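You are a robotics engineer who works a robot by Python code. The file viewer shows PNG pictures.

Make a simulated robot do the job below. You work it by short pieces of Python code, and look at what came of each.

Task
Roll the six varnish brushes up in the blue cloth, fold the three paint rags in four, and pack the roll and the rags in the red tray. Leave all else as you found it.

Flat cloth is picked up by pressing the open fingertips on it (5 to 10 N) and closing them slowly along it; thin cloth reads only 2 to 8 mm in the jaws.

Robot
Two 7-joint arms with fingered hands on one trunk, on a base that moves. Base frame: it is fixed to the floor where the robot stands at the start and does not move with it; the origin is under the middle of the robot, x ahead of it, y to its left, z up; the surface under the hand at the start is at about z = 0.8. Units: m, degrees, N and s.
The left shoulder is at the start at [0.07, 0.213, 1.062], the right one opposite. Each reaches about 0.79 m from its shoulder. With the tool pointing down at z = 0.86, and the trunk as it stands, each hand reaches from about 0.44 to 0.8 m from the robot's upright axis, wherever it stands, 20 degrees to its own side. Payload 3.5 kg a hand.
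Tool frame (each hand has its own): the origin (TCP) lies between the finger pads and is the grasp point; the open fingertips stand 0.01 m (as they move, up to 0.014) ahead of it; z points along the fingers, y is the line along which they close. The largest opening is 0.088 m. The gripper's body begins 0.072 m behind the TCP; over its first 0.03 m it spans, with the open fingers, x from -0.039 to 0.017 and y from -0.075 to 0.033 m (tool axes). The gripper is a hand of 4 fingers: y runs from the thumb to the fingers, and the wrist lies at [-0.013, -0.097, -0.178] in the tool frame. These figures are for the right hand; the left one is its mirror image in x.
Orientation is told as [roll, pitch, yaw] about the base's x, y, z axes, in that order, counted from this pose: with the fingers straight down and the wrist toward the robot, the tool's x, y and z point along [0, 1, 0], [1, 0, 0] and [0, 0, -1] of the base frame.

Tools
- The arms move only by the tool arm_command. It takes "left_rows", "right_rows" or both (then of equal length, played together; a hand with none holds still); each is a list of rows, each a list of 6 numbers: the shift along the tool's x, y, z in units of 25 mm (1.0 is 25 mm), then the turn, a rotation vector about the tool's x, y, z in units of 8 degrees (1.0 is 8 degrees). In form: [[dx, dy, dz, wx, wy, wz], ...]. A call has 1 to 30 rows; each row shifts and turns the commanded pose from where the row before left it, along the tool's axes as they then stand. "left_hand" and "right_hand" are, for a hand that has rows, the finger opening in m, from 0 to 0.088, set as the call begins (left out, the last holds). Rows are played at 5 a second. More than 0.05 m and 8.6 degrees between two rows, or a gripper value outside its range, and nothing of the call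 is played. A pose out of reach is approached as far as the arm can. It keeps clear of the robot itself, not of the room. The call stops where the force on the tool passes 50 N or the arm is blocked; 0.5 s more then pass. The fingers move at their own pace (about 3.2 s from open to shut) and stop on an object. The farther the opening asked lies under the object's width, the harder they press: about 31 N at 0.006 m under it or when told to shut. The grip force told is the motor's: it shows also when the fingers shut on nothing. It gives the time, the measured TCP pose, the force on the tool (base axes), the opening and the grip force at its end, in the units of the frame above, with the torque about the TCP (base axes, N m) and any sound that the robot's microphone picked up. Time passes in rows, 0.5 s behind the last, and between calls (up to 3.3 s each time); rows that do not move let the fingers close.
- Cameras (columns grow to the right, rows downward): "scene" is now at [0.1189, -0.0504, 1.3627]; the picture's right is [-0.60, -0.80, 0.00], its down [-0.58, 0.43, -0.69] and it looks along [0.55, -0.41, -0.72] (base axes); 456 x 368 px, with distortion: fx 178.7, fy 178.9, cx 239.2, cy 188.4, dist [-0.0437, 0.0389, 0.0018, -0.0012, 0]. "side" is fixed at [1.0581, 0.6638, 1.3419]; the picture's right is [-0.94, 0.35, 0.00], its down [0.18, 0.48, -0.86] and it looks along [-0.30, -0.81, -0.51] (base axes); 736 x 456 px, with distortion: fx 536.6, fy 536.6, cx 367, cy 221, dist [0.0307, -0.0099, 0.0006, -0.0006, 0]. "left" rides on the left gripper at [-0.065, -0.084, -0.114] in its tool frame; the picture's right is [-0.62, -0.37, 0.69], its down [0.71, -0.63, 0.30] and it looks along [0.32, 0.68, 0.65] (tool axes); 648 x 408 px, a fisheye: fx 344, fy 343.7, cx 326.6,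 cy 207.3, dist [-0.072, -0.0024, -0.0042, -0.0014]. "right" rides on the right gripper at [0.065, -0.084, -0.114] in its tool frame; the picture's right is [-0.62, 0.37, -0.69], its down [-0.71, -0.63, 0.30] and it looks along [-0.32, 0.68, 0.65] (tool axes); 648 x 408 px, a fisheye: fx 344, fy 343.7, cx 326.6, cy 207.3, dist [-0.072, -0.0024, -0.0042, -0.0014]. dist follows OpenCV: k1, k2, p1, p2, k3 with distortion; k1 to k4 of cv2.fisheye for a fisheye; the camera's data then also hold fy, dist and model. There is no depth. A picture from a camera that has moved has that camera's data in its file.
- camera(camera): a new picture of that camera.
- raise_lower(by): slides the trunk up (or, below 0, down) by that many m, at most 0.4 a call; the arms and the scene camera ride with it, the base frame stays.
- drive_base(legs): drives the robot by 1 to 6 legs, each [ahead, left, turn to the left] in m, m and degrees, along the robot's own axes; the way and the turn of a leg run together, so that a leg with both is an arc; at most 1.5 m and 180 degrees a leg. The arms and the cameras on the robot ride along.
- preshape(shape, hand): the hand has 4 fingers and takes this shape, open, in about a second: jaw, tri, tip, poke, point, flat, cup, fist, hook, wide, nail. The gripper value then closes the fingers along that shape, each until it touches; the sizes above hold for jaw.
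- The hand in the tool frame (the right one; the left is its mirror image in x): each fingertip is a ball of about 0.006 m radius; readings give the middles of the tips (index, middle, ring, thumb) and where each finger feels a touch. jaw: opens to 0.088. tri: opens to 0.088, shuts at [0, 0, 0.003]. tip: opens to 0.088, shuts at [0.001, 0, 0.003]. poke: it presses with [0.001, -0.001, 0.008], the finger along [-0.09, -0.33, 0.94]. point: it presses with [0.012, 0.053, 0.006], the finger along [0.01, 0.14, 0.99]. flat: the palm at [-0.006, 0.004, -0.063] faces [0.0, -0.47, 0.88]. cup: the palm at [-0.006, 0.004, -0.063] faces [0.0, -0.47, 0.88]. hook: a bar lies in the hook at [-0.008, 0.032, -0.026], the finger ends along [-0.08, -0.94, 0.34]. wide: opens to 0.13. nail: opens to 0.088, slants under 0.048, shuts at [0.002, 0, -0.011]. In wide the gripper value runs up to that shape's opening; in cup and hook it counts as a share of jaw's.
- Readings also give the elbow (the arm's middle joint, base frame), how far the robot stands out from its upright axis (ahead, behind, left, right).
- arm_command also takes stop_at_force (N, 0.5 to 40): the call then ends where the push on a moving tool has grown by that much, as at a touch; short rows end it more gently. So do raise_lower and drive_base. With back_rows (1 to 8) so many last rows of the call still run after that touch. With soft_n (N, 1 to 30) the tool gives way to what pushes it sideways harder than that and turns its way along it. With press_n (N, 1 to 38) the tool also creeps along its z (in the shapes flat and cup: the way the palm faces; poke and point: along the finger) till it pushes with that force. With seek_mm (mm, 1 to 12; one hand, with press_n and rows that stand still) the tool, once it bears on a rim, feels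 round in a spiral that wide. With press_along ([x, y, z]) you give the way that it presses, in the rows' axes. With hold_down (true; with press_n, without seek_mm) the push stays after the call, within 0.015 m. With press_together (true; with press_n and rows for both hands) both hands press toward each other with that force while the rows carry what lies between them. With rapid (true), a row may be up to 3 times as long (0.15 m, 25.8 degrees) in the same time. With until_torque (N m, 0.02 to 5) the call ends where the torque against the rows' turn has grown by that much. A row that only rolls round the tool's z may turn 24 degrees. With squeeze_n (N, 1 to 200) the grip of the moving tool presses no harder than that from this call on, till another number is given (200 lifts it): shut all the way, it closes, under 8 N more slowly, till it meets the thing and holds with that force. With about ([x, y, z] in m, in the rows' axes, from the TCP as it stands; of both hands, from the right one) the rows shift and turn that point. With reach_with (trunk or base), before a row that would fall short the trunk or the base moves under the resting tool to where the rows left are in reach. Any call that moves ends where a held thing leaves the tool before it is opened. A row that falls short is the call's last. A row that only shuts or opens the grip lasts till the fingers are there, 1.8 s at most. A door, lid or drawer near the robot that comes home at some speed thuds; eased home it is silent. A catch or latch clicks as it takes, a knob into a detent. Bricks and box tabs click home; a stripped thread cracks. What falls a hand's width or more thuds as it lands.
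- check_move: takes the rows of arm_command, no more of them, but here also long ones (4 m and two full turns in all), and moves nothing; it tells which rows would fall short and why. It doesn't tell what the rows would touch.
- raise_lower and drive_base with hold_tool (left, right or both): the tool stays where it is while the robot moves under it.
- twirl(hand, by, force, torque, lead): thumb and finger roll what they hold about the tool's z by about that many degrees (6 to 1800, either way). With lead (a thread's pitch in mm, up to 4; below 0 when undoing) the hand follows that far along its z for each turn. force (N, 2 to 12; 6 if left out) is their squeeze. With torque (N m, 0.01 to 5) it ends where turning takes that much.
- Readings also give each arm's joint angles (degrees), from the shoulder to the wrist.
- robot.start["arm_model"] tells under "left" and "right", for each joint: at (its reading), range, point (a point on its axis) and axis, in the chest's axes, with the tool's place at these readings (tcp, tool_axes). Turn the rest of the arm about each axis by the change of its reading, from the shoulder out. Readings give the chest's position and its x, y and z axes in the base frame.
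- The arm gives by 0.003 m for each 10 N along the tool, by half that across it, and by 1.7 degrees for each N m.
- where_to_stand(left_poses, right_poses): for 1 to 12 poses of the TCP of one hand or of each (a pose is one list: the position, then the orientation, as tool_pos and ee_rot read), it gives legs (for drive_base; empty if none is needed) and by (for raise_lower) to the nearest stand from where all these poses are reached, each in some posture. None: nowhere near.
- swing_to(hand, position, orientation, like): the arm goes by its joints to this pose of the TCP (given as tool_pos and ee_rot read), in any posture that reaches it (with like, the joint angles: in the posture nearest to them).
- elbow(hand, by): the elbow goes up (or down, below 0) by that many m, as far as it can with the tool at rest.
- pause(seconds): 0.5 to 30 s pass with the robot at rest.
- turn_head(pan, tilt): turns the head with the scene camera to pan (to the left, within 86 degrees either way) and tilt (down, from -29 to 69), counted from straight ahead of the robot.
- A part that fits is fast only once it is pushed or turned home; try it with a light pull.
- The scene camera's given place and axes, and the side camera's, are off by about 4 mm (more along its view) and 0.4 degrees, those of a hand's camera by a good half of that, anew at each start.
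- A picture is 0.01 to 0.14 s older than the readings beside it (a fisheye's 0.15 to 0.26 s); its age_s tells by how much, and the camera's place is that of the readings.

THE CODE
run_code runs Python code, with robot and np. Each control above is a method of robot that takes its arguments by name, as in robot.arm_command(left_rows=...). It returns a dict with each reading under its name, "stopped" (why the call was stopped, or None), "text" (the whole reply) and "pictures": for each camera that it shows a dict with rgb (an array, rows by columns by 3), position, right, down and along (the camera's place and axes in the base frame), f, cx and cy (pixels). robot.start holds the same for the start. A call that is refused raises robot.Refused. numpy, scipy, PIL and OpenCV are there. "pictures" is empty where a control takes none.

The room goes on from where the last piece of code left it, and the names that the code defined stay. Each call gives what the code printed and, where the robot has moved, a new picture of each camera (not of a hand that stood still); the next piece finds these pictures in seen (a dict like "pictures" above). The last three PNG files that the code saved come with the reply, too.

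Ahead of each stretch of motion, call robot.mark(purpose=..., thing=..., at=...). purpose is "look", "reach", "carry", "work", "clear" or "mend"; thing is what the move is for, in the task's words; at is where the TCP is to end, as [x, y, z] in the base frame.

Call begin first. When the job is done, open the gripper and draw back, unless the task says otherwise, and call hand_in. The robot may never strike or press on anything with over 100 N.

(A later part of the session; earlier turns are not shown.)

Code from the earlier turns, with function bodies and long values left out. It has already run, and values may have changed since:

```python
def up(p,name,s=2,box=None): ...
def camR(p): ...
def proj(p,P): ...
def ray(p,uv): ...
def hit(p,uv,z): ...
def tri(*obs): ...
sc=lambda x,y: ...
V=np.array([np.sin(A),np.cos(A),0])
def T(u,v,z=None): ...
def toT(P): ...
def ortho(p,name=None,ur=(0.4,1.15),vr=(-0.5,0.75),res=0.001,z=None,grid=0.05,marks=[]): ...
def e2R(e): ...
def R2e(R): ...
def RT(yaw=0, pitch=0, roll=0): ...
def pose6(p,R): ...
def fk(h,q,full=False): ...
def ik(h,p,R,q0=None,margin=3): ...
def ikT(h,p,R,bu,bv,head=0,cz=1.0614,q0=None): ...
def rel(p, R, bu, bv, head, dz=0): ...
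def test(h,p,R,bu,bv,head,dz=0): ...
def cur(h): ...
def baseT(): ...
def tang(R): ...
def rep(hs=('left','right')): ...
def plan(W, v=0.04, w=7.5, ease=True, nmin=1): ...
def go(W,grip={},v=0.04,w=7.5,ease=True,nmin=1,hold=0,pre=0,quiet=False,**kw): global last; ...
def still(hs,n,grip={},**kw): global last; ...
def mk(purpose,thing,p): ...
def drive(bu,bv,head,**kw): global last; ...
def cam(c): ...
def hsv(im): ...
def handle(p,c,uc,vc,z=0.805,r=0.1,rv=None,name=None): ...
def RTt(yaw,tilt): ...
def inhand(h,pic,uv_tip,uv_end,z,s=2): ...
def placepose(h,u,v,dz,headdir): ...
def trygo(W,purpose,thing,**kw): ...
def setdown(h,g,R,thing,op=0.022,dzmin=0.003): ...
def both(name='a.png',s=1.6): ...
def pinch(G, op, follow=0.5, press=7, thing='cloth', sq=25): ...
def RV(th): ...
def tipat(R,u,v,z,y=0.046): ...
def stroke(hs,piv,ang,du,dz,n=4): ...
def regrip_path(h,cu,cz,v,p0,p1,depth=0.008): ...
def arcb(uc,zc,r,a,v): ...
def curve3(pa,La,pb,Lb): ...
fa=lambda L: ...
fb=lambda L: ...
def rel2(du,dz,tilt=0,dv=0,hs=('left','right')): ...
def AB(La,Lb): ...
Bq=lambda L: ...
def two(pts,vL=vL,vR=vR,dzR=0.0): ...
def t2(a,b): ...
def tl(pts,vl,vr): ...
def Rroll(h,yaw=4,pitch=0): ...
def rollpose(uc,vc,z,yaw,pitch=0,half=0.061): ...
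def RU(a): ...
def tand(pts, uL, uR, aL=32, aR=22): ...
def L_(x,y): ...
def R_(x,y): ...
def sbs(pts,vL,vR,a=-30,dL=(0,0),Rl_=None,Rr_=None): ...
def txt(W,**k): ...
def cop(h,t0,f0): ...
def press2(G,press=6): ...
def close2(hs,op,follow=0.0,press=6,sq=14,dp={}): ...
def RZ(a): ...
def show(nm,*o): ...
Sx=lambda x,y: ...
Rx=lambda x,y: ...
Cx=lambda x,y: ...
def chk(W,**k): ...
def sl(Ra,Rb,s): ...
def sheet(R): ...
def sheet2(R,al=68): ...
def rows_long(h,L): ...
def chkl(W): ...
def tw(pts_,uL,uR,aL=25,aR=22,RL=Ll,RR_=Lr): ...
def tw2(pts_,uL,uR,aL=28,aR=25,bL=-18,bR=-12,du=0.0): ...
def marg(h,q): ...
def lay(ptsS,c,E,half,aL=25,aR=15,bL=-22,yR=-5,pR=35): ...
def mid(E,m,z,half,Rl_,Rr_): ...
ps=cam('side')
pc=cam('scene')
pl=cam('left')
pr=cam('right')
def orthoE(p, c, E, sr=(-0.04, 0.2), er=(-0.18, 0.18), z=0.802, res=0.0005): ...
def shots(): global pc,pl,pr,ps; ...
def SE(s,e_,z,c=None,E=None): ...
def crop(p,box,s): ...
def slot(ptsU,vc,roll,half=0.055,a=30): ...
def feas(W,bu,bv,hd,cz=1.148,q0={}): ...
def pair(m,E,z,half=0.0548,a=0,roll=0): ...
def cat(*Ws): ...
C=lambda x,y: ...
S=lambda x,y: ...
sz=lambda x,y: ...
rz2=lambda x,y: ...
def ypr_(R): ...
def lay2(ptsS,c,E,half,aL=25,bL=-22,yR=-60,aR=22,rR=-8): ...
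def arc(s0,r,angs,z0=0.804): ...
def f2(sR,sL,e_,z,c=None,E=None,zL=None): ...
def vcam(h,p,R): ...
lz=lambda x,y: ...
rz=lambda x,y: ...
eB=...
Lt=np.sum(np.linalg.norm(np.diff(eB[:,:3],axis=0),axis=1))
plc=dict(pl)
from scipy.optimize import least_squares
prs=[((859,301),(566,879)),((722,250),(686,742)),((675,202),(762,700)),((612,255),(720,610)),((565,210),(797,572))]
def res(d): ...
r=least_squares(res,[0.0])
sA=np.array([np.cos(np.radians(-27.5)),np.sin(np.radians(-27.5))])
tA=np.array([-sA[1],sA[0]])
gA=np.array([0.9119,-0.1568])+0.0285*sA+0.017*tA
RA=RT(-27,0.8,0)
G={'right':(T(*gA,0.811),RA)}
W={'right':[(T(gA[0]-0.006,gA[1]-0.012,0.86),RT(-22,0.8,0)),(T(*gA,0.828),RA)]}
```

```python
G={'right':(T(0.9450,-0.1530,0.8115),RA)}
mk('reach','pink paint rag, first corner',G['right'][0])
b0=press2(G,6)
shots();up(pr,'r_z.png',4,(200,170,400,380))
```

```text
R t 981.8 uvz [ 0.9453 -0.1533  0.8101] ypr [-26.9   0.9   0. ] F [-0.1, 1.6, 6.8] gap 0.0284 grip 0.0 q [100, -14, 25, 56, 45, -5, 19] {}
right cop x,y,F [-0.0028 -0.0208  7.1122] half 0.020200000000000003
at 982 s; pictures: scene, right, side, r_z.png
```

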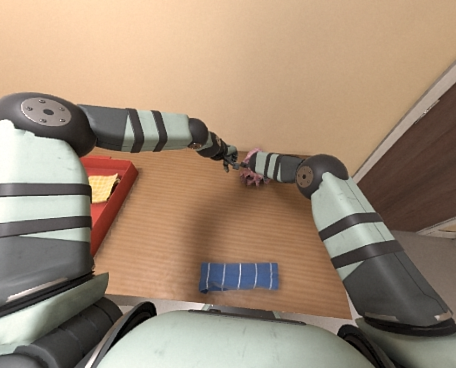

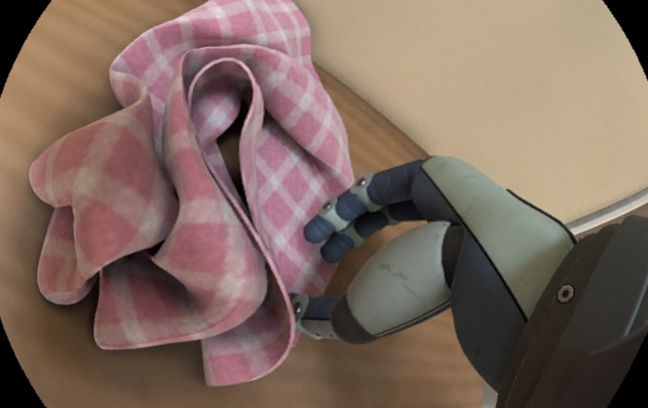

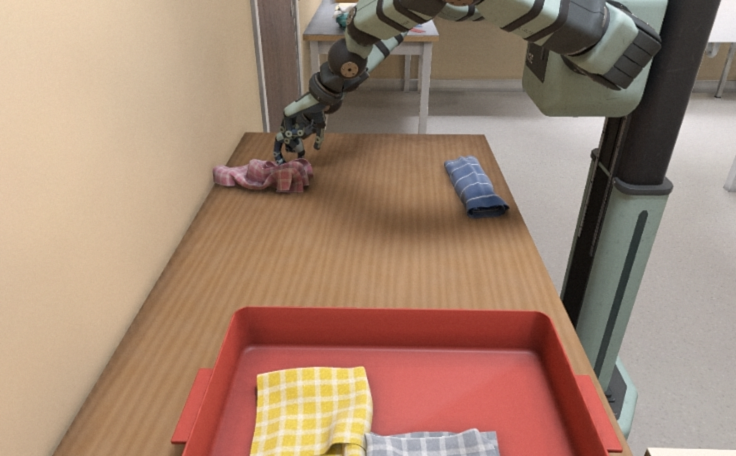

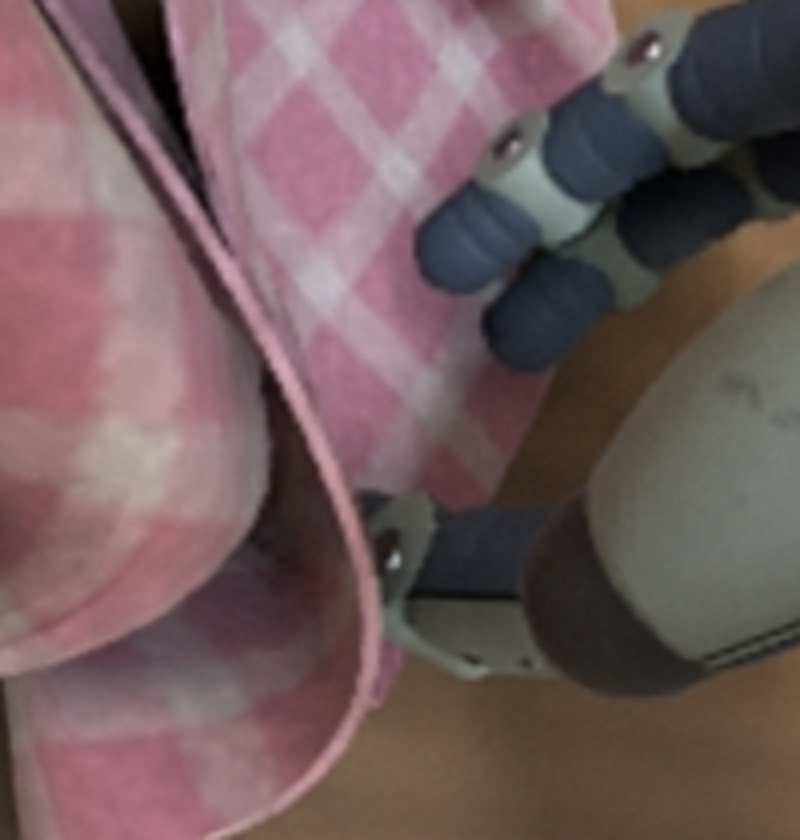

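```python
last=robot.arm_command(right_rows=[[0,0,0,0.175,0,0],[0]*6,[0]*6],press_n=6,hold_down=True)
rep(['right']);print(np.round(cop('right',*b0['right']),4),last['right_fingertips'])
print([ (k,v) for k,v in last.items() if 'feel' in k or 'touch' in k])
print(last['text'][:1500])
```

```text
R t 982.9 uvz [ 0.9458 -0.1536  0.8099] ypr [-27.   -0.4   0.3] F [0.1, 0.9, 5.2] gap 0.0278 grip 0.0 q [100, -14, 26, 55, 45, -6, 18] {}
[0.0019 0.0157 5.502 ] [[0.007, 0.0204, 0.0032], [-0.0061, 0.0201, 0.0029], [-0.0222, -0.0054, -0.0468], [0.0002, -0.02, 0.0027]]
[]
t: 982.9
left_tool_pos: [0.8252, -0.3194, 0.9298]
left_ee_rot: [-0.2, -0.1, -39.8]
left_contact_force: [-0.9, -0.5, -0.7]
left_mean force: [-0.95, -0.64, -0.85]
left_torque: [0.03, -0.13, 0.05]
left_finger_gap: 0.0336
left_gripper_force: 0.0
left_shape: tri
left_fingertips: [[-0.0073, 0.0229, 0.0028], [0.0074, 0.0227, 0.0031], [0.0205, -0.0058, -0.047], [0.0003, -0.0241, 0.0018]]
left_joint angles: [119.3, 20.4, 48.0, 95.4, 35.6, 6.6, -32.9]
left_elbow: [0.664, -0.0291, 1.269]
right_tool_pos: [0.8237, -0.4896, 0.8099]
right_ee_rot: [0.3, 0.4, -48.5]
right_contact_force: [0.1, 0.9, 5.2]
right_mean force: [-0.09, 0.94, 4.92]
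right_still pressing with: 6
right_torque: [-0.2, 0.01, -0.1]
right_finger_gap: 0.0278
right_gripper_force: 0.0
right_shape: tri
right_fingertips: [[0.007, 0.0204, 0.0032], [-0.0061, 0.0201, 0.0029], [-0.0222, -0.0054, -0.0468], [0.0002, -0.02, 0.0027]]
right_joint angles: [99.7, -13.9, 25.6, 55.3, 44.7, -5.9, 18.3]
right_elbow: [0.5328, -0.435, 1.1691]
right joints allow a turn about the tool's z of: [10.0, -100.0]
trunk travel left (down, up): [-0.71, 0.13]
robot x, y, heading: [0.2513, -0.1838, -21.4]
stands out: [0.69, 0.26, 0.37, 0.28]
chest position: [0.2549, -0.185, 1.1469]
chest axes: [[0.9307, -0.3657, -0.0032], [0.3657, 0.9307, -0.0007], [0.0032, -0.0005, 1.0]]
head pan, tilt: [5.0, 55.0]
stops so far: 1
at 983 s; pictures: scene, side
```

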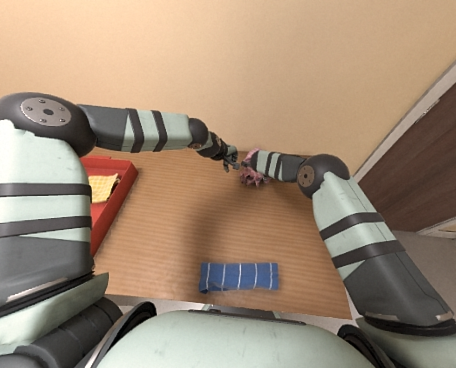

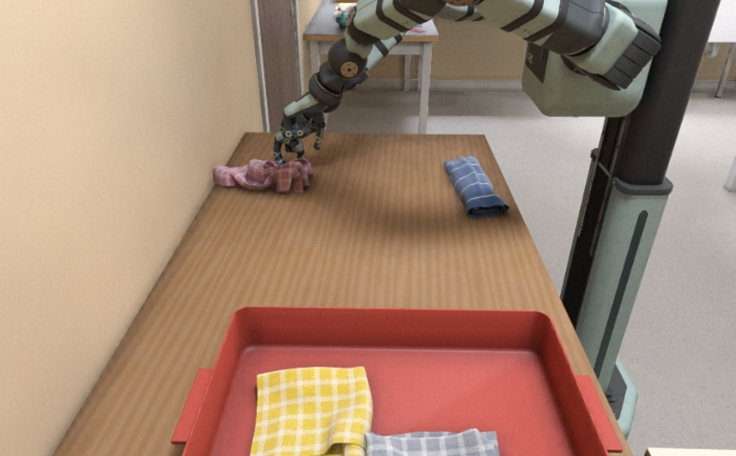

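```python
mk('work','pink paint rag, pinch the first corner',cur('right')[0])
last=robot.arm_command(right_rows=[[0,0,0,-0.07,0,0]],press_n=7,hold_down=True)
print(np.round(cop('right',*b0['right']),4))
close2(['right'],0.028,0,7,14)
shots();up(pr,'r_z.png',4,(200,170,400,380));both()
```

```text
[-0.0015  0.      6.7989]
R t 986.8 uvz [ 0.946  -0.1525  0.8101] ypr [-27.1   0.3   0. ] F [1.5, 1.7, 7.7] gap 0.0 grip 14.0 q [100, -14, 25, 55, 45, -6, 19] {}
right [[0.0043, -0.0004, 0.0037], [-0.0086, 0.0008, 0.003], [-0.0206, -0.0034, -0.0551], [-0.0021, -0.0095, 0.0034]]
at 987 s; pictures: scene, right, side, r_z.png, a.png
```

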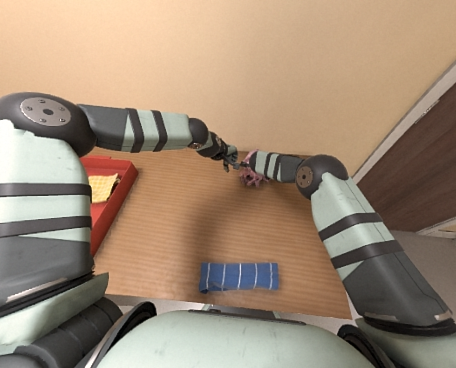

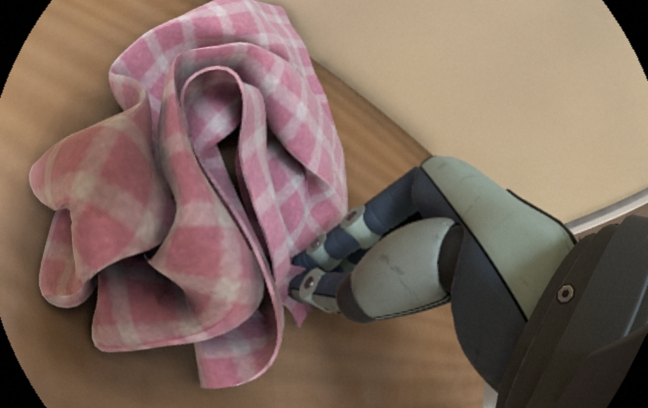

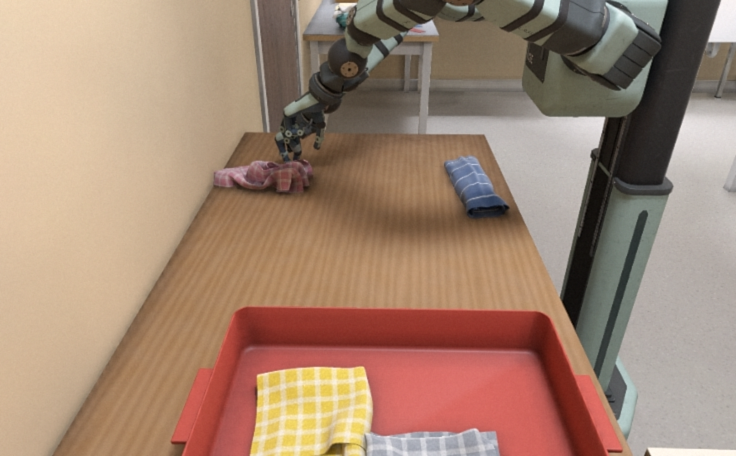

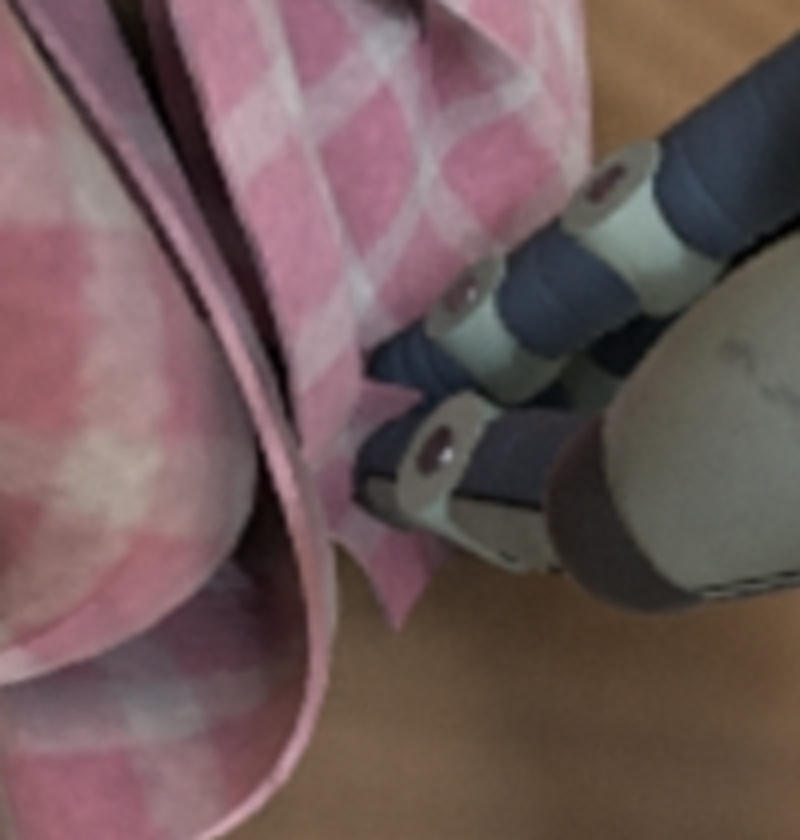

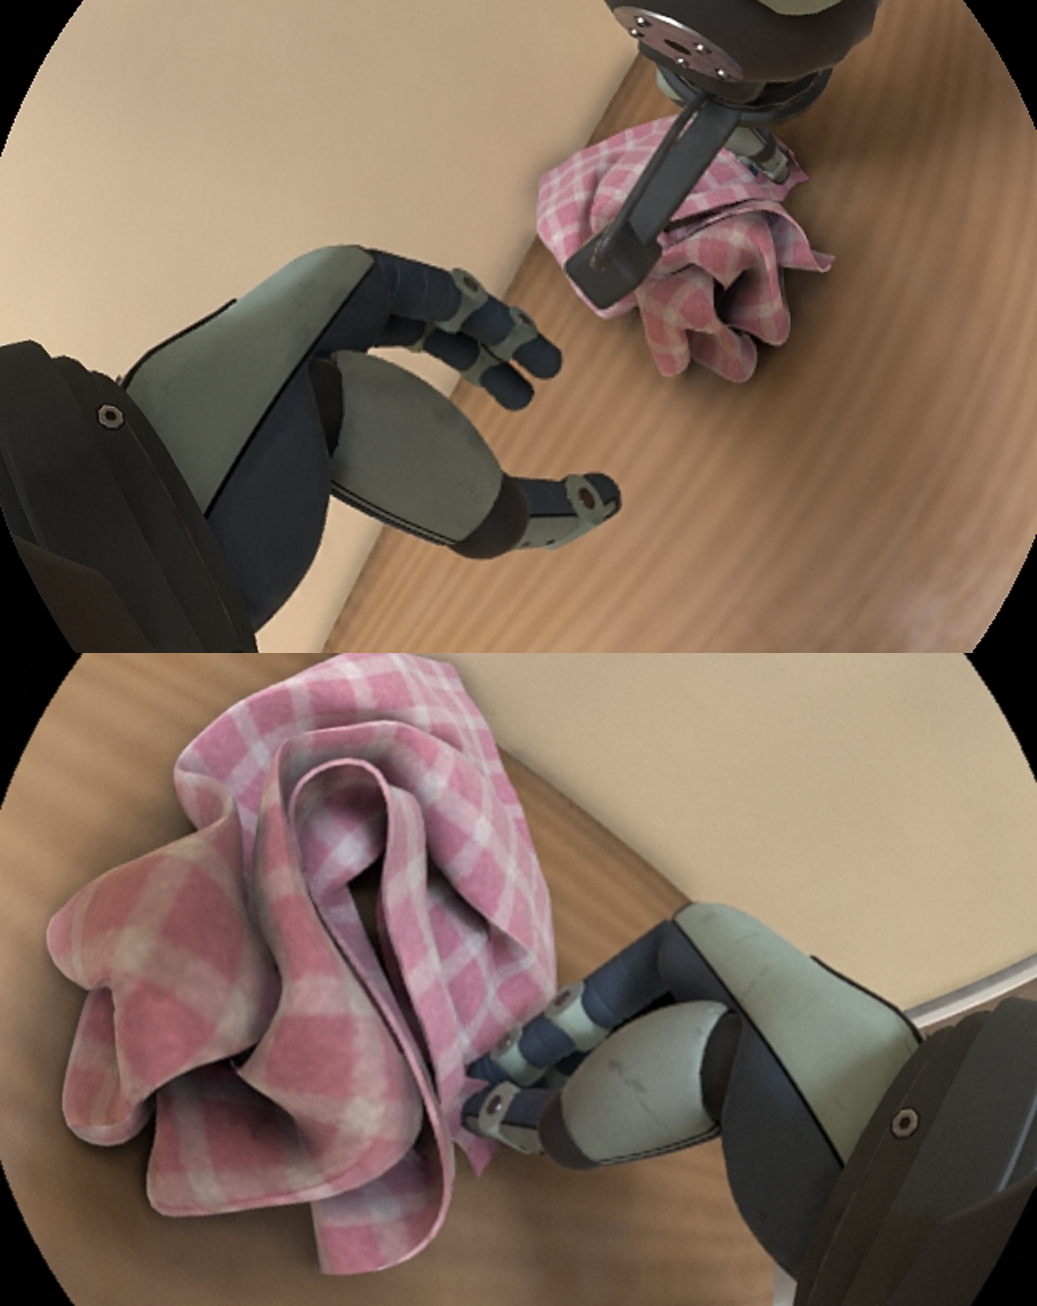

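```python
W={'right':[(T(0.942,-0.156,0.84),RT(-27,0,0)),(T(0.915,-0.19,0.94),RT(-27,0,0)),(T(0.88,-0.215,1.04),RT(-27,0,0))]}
ok=trygo(W,'work','pink paint rag, lift by its corner',v=[0.008,0.017,0.017])
shots();both()
up(ps,'side_z.png',5,(200,40,380,220))
up(pc,'scene_z.png',8,(210,90,330,210))
```

```text
R t 990.8 uvz [ 0.8793 -0.2175  1.0359] ypr [-27.1  -0.3   0.3] F [0.3, 1.3, -0.6] gap 0.0 grip 13.9 q [141, 3, 35, 94, 51, -13, 18] {}
at 992 s; pictures: scene, right, side, a.png, side_z.png, scene_z.png
```

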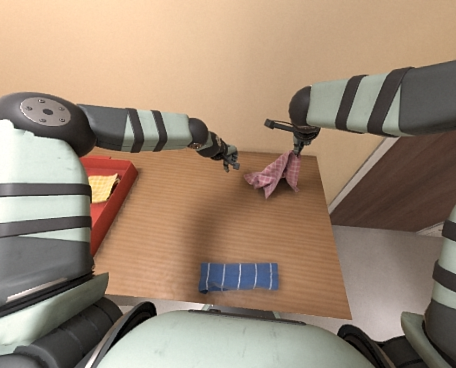

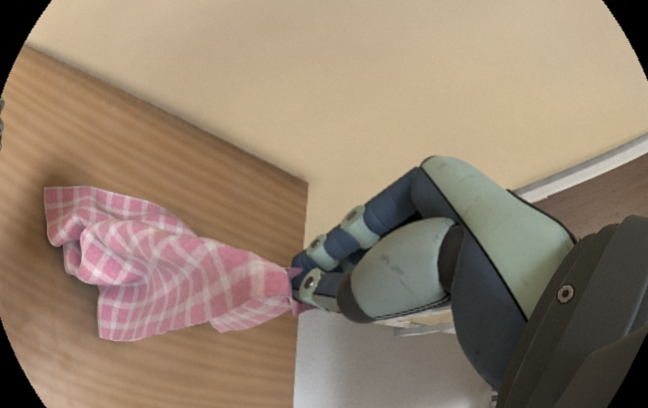

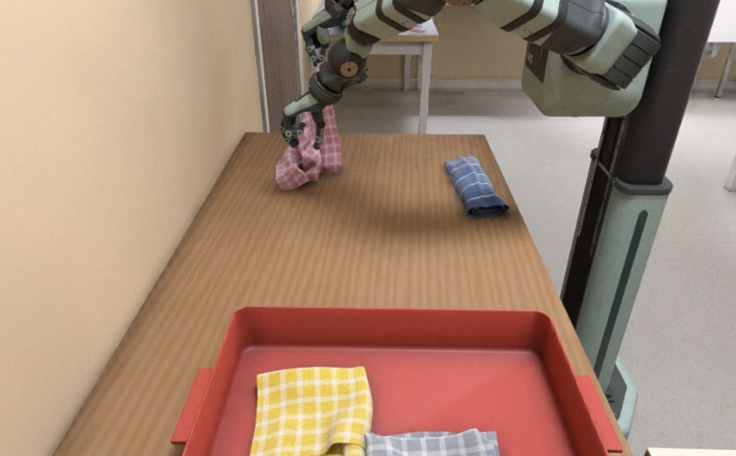

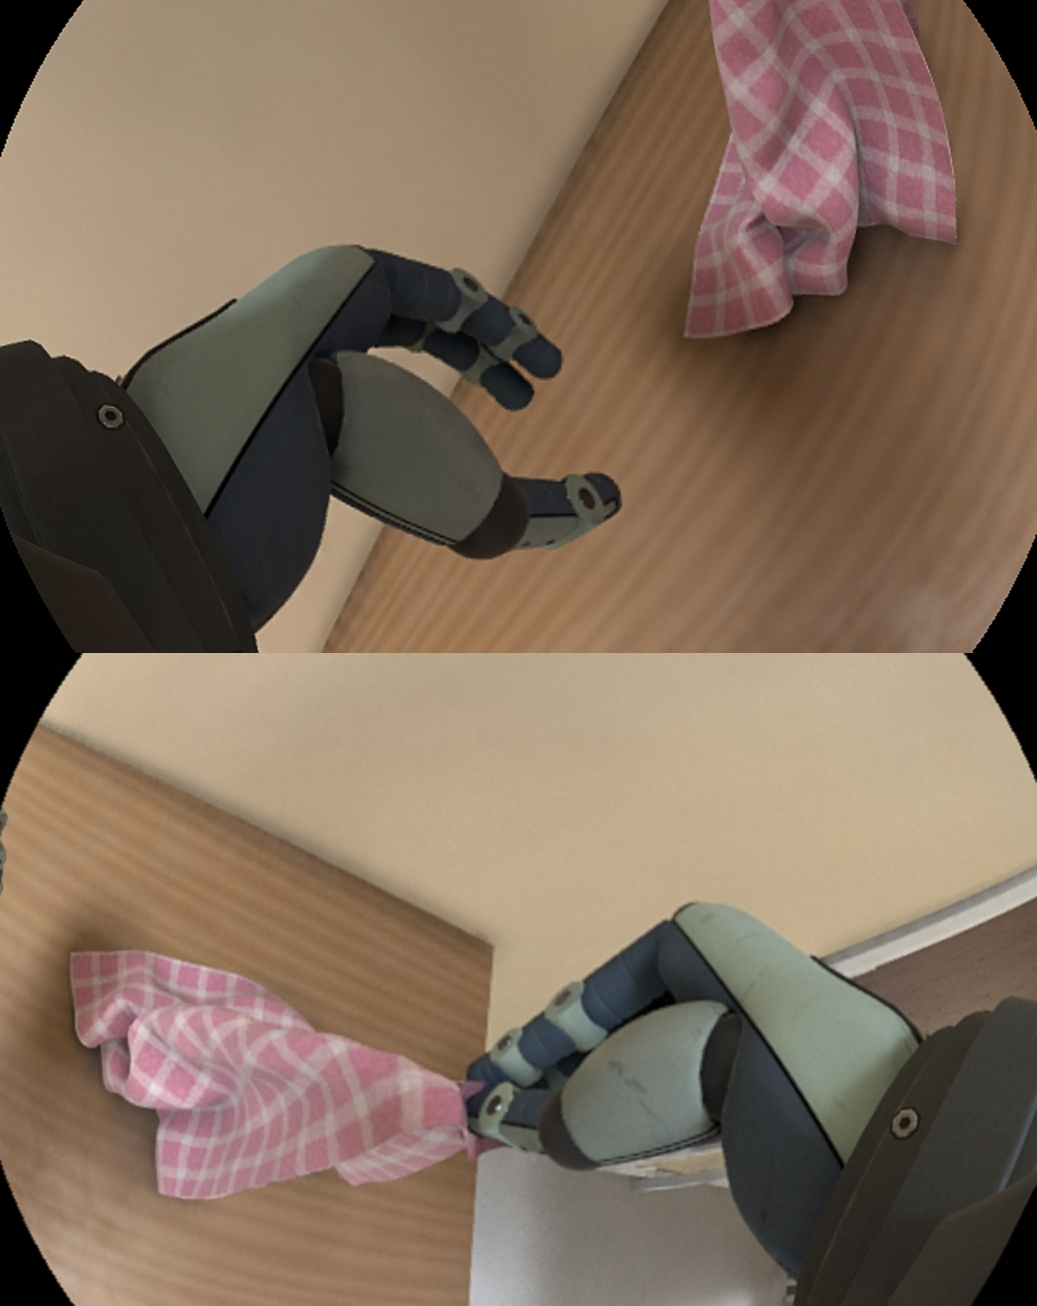

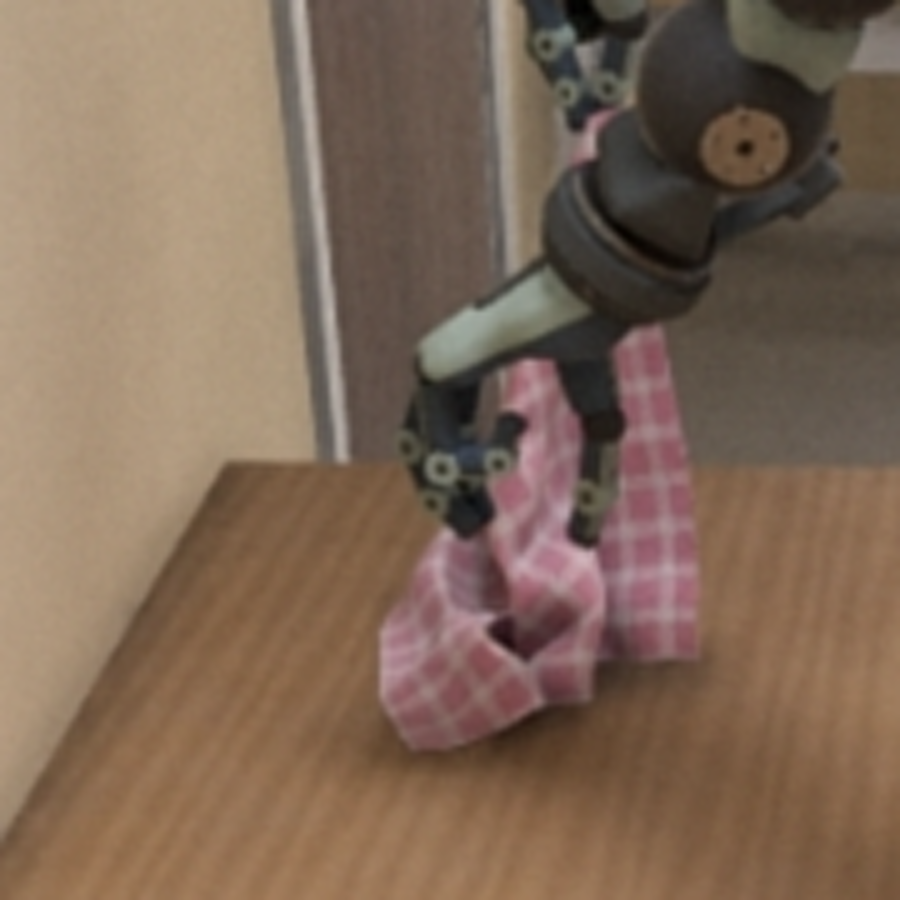

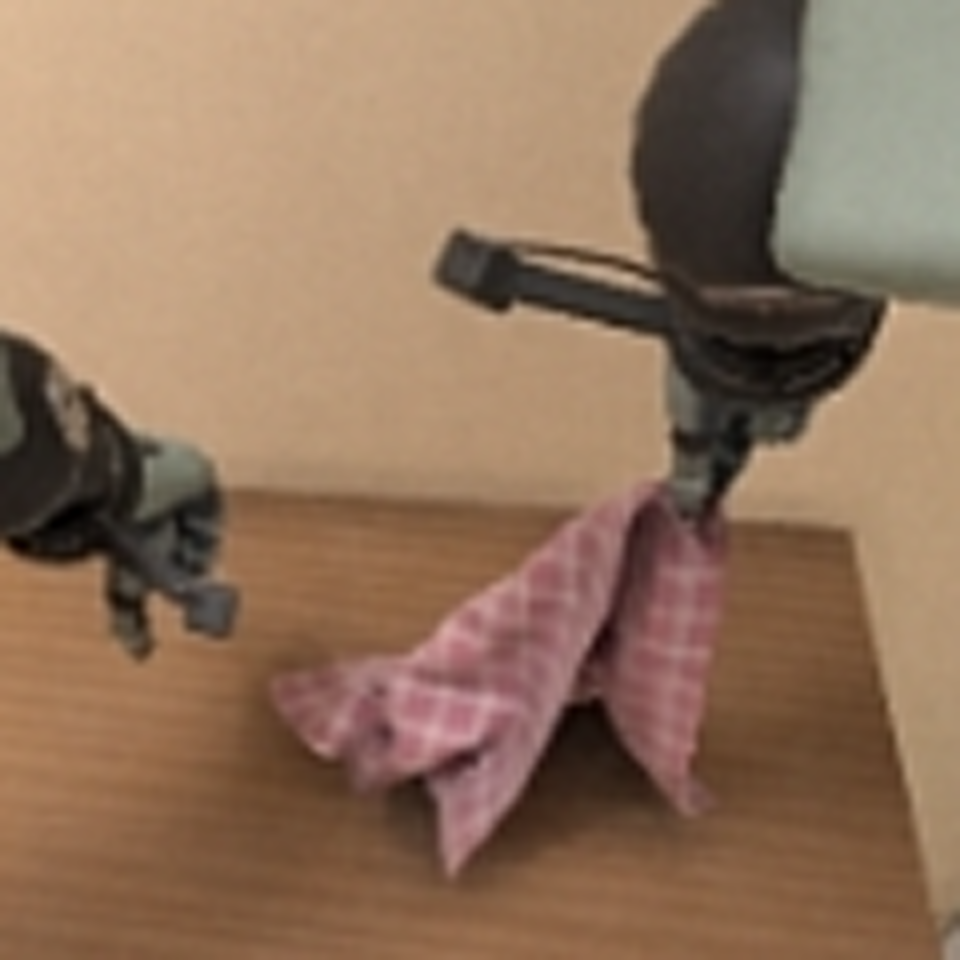

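```python
B=show('B',(pl,L_(956,243)),(pr,R_(160,1193)),(ps,(340,172)))
C=show('C',(pl,L_(685,337)),(pr,R_(71,953)))
print('D',toT(hit(pc,(210+700/8,90+812/8),0.80)))
for pos in ((0.82,-0.12,1.16),(0.80,-0.15,1.16),(0.84,-0.10,1.14)):
  for y in (-45,-60,-75):
    print(pos,y,chkl({'right':[(T(*pos),RT(y,0,0))]})[0],chkl({'right':[(T(*pos),RT(y,-15,0))]})[0],end=' | ')
  print()
for tau in (120,140,160,180):
  for pos in ((0.78,-0.08,0.89),(0.78,0.0,0.89)):
    print(tau,pos,[chkl({'left':[(T(0.80,0.03,0.92),RT((tau-90)/2,0,ro/2)),(T(*pos),RT(tau-90,0,ro))]})[0] for ro in (-30,-50,-70)])
```

```text
B [ 0.8281 -0.1519  0.793 ] [0.0037 0.0038 0.0038]
C [ 0.9573 -0.0452  0.7824] [0.0025 0.0025]
D [ 0.8747 -0.2848  0.8   ]
(0.82, -0.12, 1.16) -45 False True | (0.82, -0.12, 1.16) -60 False False | (0.82, -0.12, 1.16) -75 False False | 
(0.8, -0.15, 1.16) -45 True True | (0.8, -0.15, 1.16) -60 False True | (0.8, -0.15, 1.16) -75 False False | 
(0.84, -0.1, 1.14) -45 False False | (0.84, -0.1, 1.14) -60 False False | (0.84, -0.1, 1.14) -75 False False | 
120 (0.78, -0.08, 0.89) [True, True, True]
120 (0.78, 0.0, 0.89) [True, True, True]
140 (0.78, -0.08, 0.89) [True, True, True]
140 (0.78, 0.0, 0.89) [True, True, True]
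160 (0.78, -0.08, 0.89) [False, False, False]
160 (0.78, 0.0, 0.89) [True, True, False]
180 (0.78, -0.08, 0.89) [False, False, False]
180 (0.78, 0.0, 0.89) [True, False, False]
at 992 s; pictures: scene, side
```

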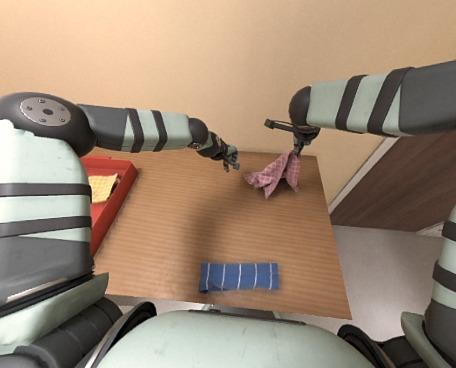

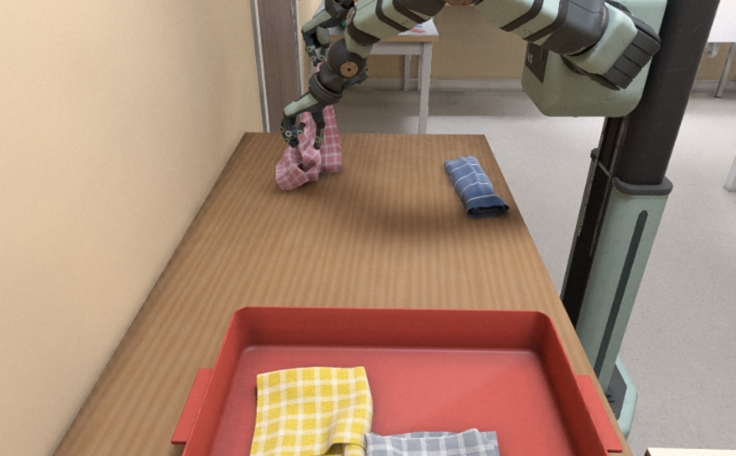

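```python
W={'right':[(T(0.86,-0.20,1.12),RT(-12,0,0)),(T(0.81,-0.17,1.19),RT(30,-4,0)),(T(0.76,-0.14,1.21),RT(90,-10,0))],
   'left':[(T(0.875,0.02,0.94),RT(-28,0,0)),(T(0.85,0.035,0.96),RT(-52,0,-8)),(T(0.83,0.03,0.975),RT(-85,0,-20))]}
print(chkl(W))
ok=trygo(W,'work','pink paint rag, hang it and turn its next corner to the left hand',v=0.018,w=6,hold=3)
shots();both()
up(ps,'side_z.png',4,(260,0,460,250))
```

```text
(True, '')
R t 996.7 uvz [ 0.7602 -0.1392  1.2101] ypr [ 90.2 -10.4   0.1] F [0.3, 0.9, -0.6] gap 0.0 grip 14.8 q [155, 15, 39, 82, 10, -72, -71] {}
L t 996.7 uvz [0.8295 0.0301 0.9751] ypr [-84.6  -0.2 -20. ] F [-0.6, 0.1, -0.9] gap 0.0336 grip 0.0 q [116, 22, 40, 69, 13, -67, -83] {}
at 998 s; pictures: scene, right, left, side, a.png, side_z.png
```

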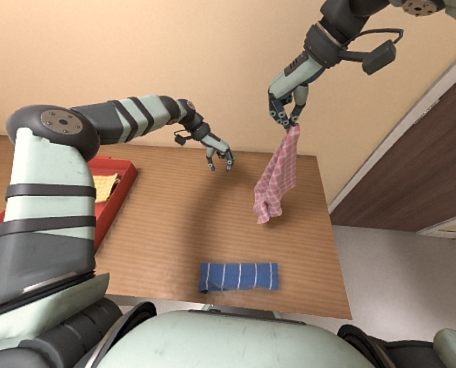

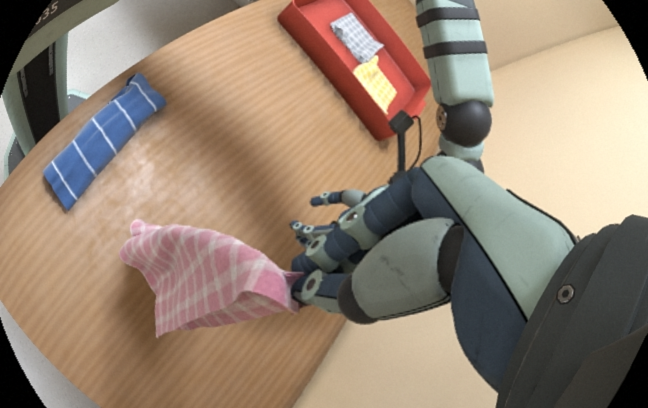

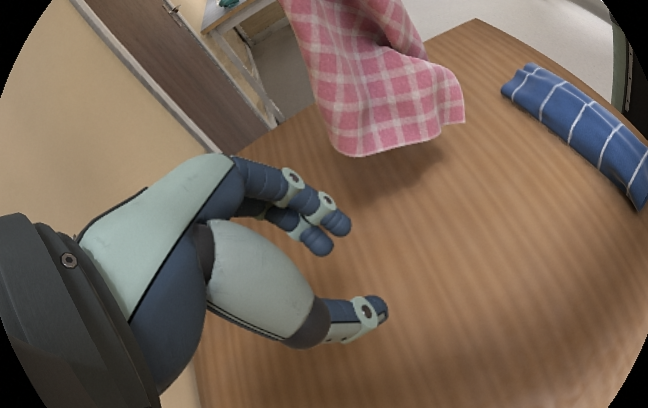

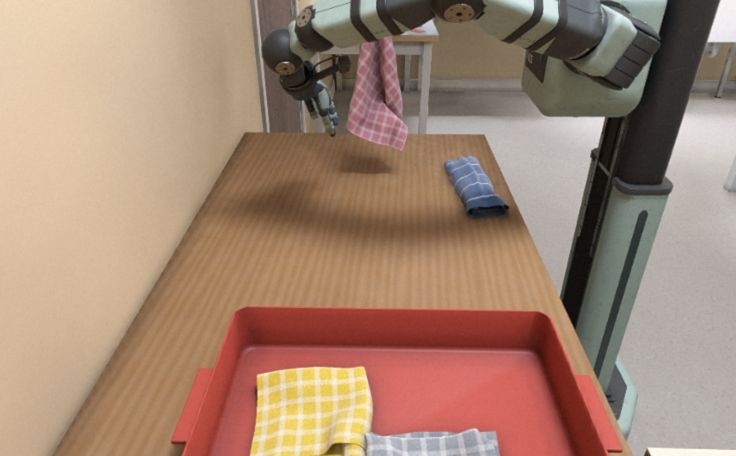

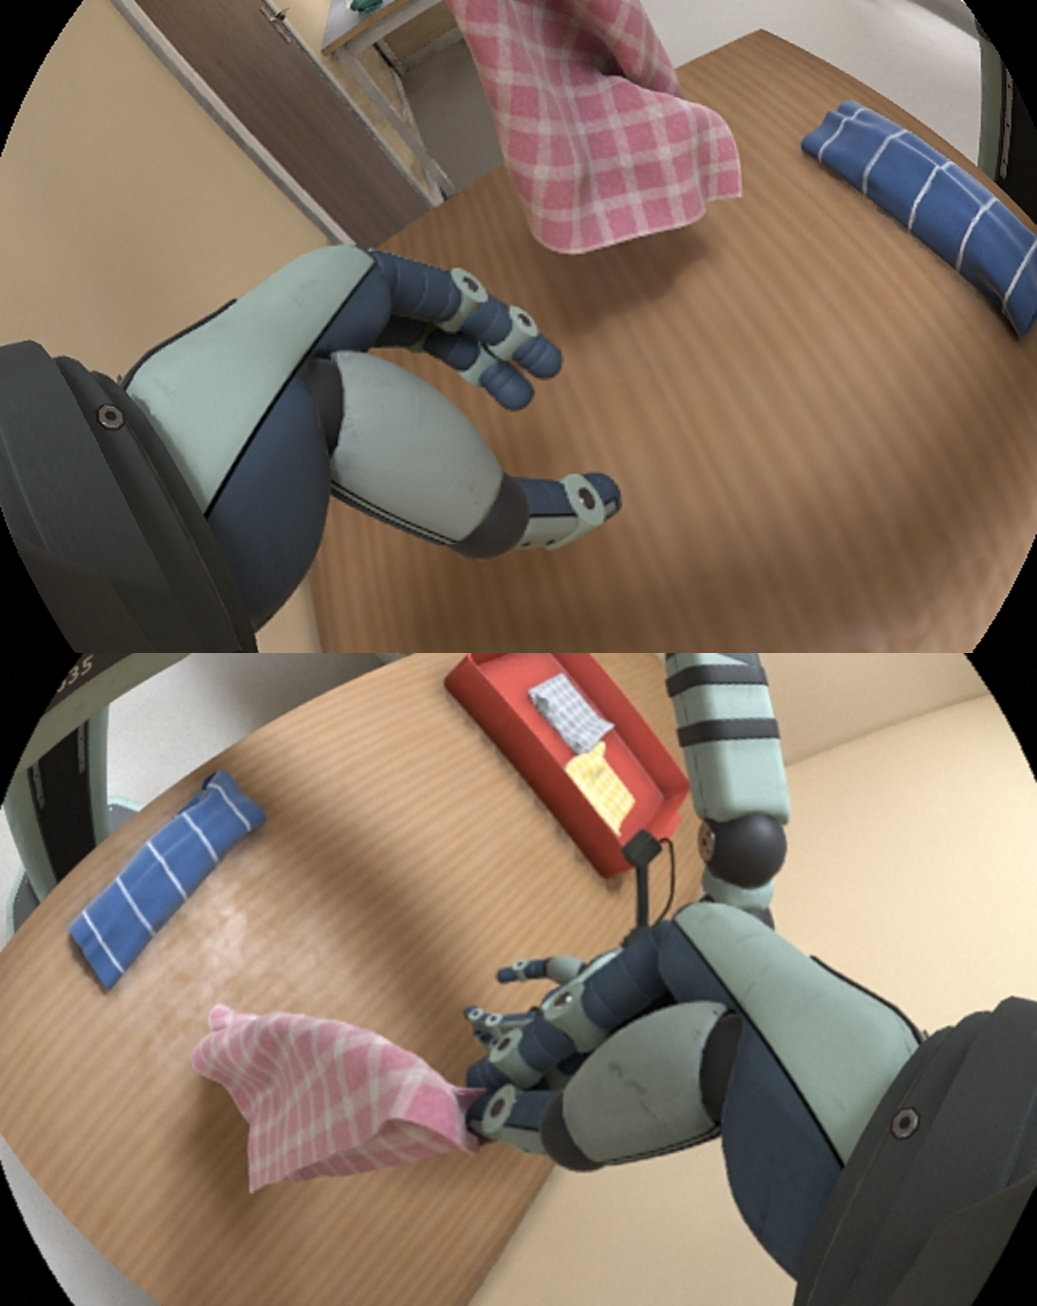

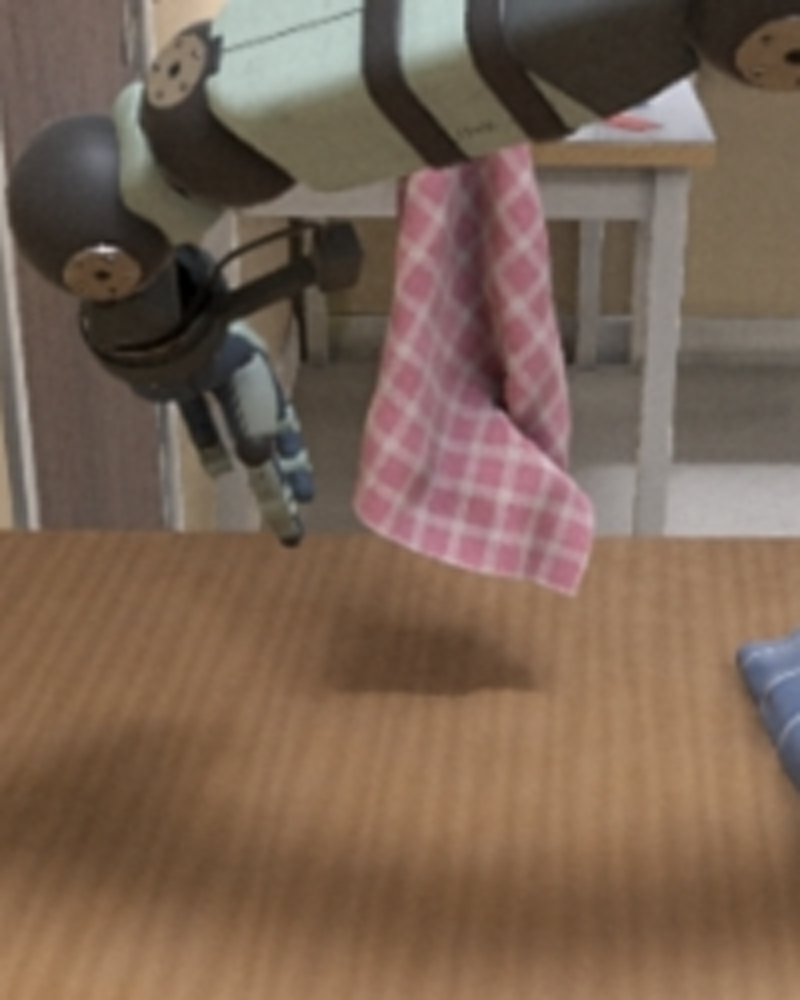

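```python
up(pc,'scene_z.png',9,(235,110,320,235))
up(pr,'r_z.png',5,(110,200,320,350))
up(pl,'l_z.png',4,(260,0,490,180))
C=show('C',(pl,L_(741,196)),(ps,(403.8,149)))
print('C in scene',proj(pc,C))
```

```text
C [ 0.6867 -0.1105  0.8702] [0.0031 0.0031]
C in scene [256.9461 221.9134]
at 998 s; pictures: scene_z.png, r_z.png, l_z.png
```

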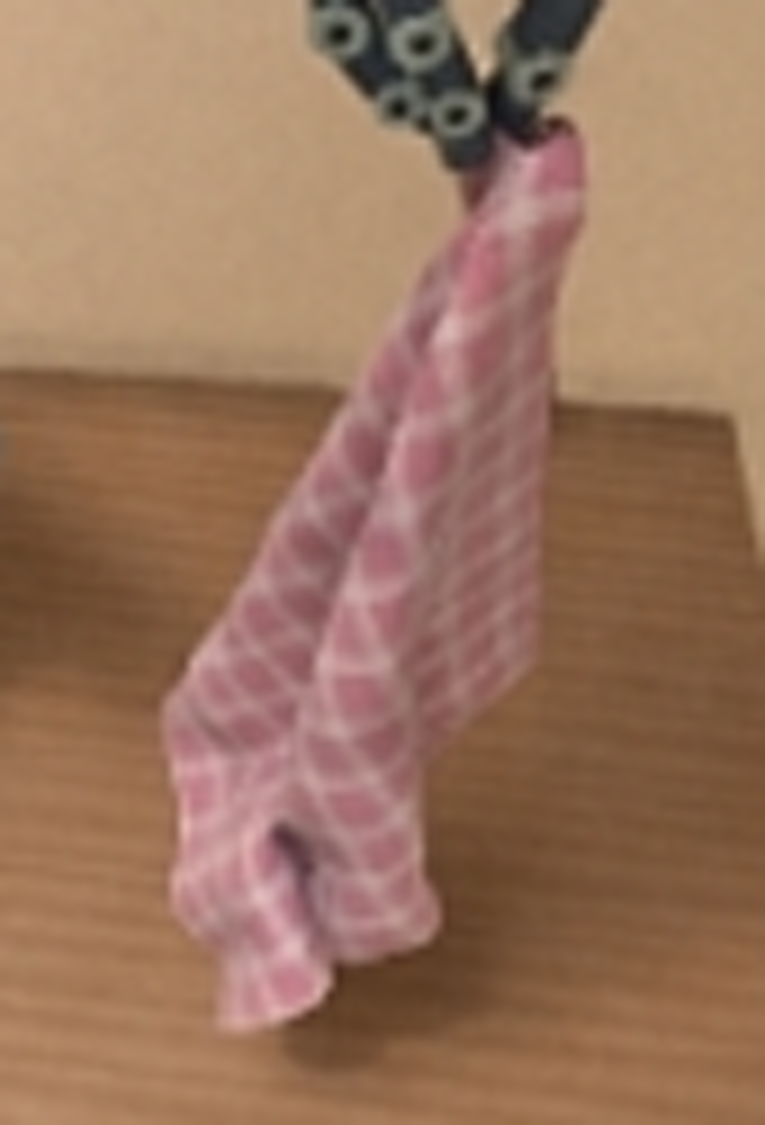

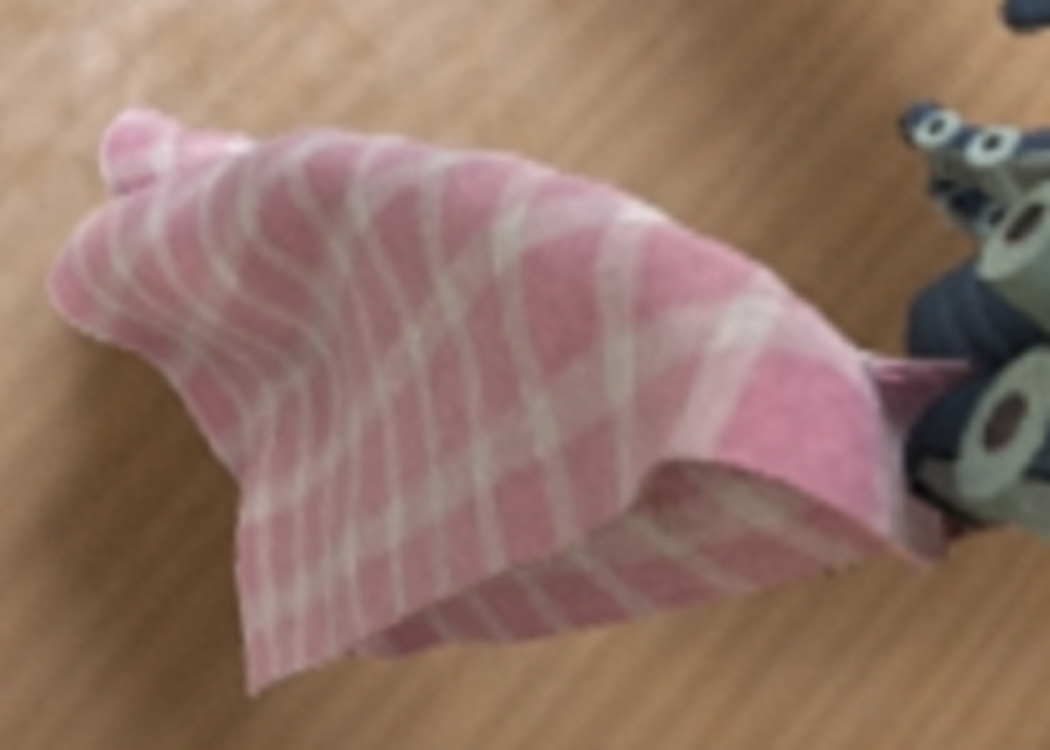

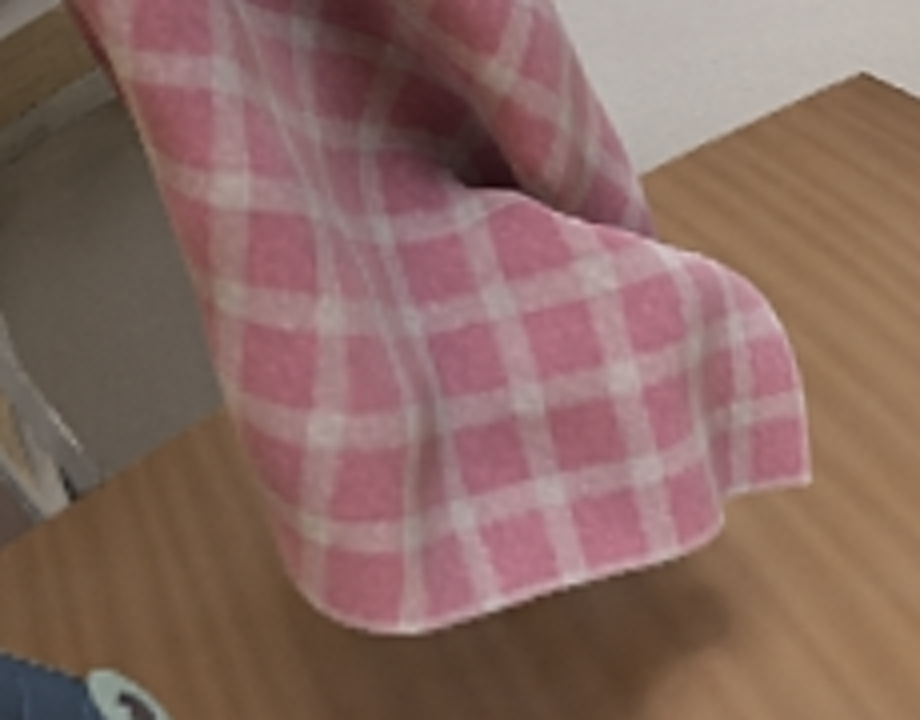

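```python
rz=lambda x,y:(110+x/5,200+y/5);cz=lambda x,y:(235+x/9,110+y/9);lz=lambda x,y:(260+x/4,y/4);sz=lambda x,y:(260+x/4,y/4)
B=show('B',(pr,rz(252,696)),(pc,cz(536,658)))
pA=cur('right')[0];print('AB',np.linalg.norm(B-pA))
d=ray(pr,rz(357,655))
for L in (0.24,0.25,0.26):
    ts=np.linspace(0.1,0.5,400);P=pr['position']+ts[:,None]*d;i=np.argmin(abs(np.linalg.norm(P-pA,axis=1)-L)+(P[:,2]>1.15));print('D',L,toT(P[i]).round(4),proj(pl,P[i]).round(),proj(ps,P[i]).round(),proj(pc,P[i]).round())
print(curve3(pl,[lz(*q) for q in [(808,484),(725,500),(715,545),(600,580),(500,605),(410,633),(340,620),(295,585)]],ps,[sz(*q) for q in [(575,597),(530,580),(480,572),(430,553),(385,535),(360,520),(355,500)]]).round(4))
print(curve3(pr,[rz(*q) for q in [(252,696),(238,570),(243,485),(190,400),(130,350),(60,315)]],pc,[cz(*q) for q in [(536,658),(480,705),(425,760),(420,850),(440,910),(425,945),(340,960)]]).round(4))
```

```text
B [ 0.7805 -0.2148  0.9819] [0.0035 0.0035]
AB 0.2412821328853081
D 0.24 [ 0.7961 -0.1887  0.9777] [295.  57.] [355.  92.] [285. 179.]
D 0.25 [ 0.7988 -0.1884  0.968 ] [298.  66.] [353.  96.] [284. 180.]
D 0.26 [ 0.8015 -0.1881  0.9584] [300.  75.] [352. 100.] [283. 181.]
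[[ 0.6937 -0.1026  0.8786  0.0002]
 [ 0.7147 -0.1063  0.8842  0.0002]
 [ 0.7277 -0.0863  0.8943  0.    ]
 [ 0.7548 -0.0864  0.9027  0.0001]
 [ 0.7759 -0.0865  0.9111  0.0001]
 [ 0.7948 -0.0805  0.9228  0.    ]
 [ 0.8044 -0.0734  0.9411  0.0003]
 [ 0.8075 -0.1014  0.9306  0.0018]]
[[ 0.7932 -0.2131  0.937   0.    ]
 [ 0.7759 -0.1909  0.9167  0.0006]
 [ 0.756  -0.1794  0.9506  0.0051]
 [ 0.7325 -0.174   0.9834  0.0025]
 [ 0.7172 -0.1738  0.9896  0.    ]
 [ 0.7002 -0.1853  1.0836  0.0001]]
at 998 s; pictures: none, as the robot has not moved
```

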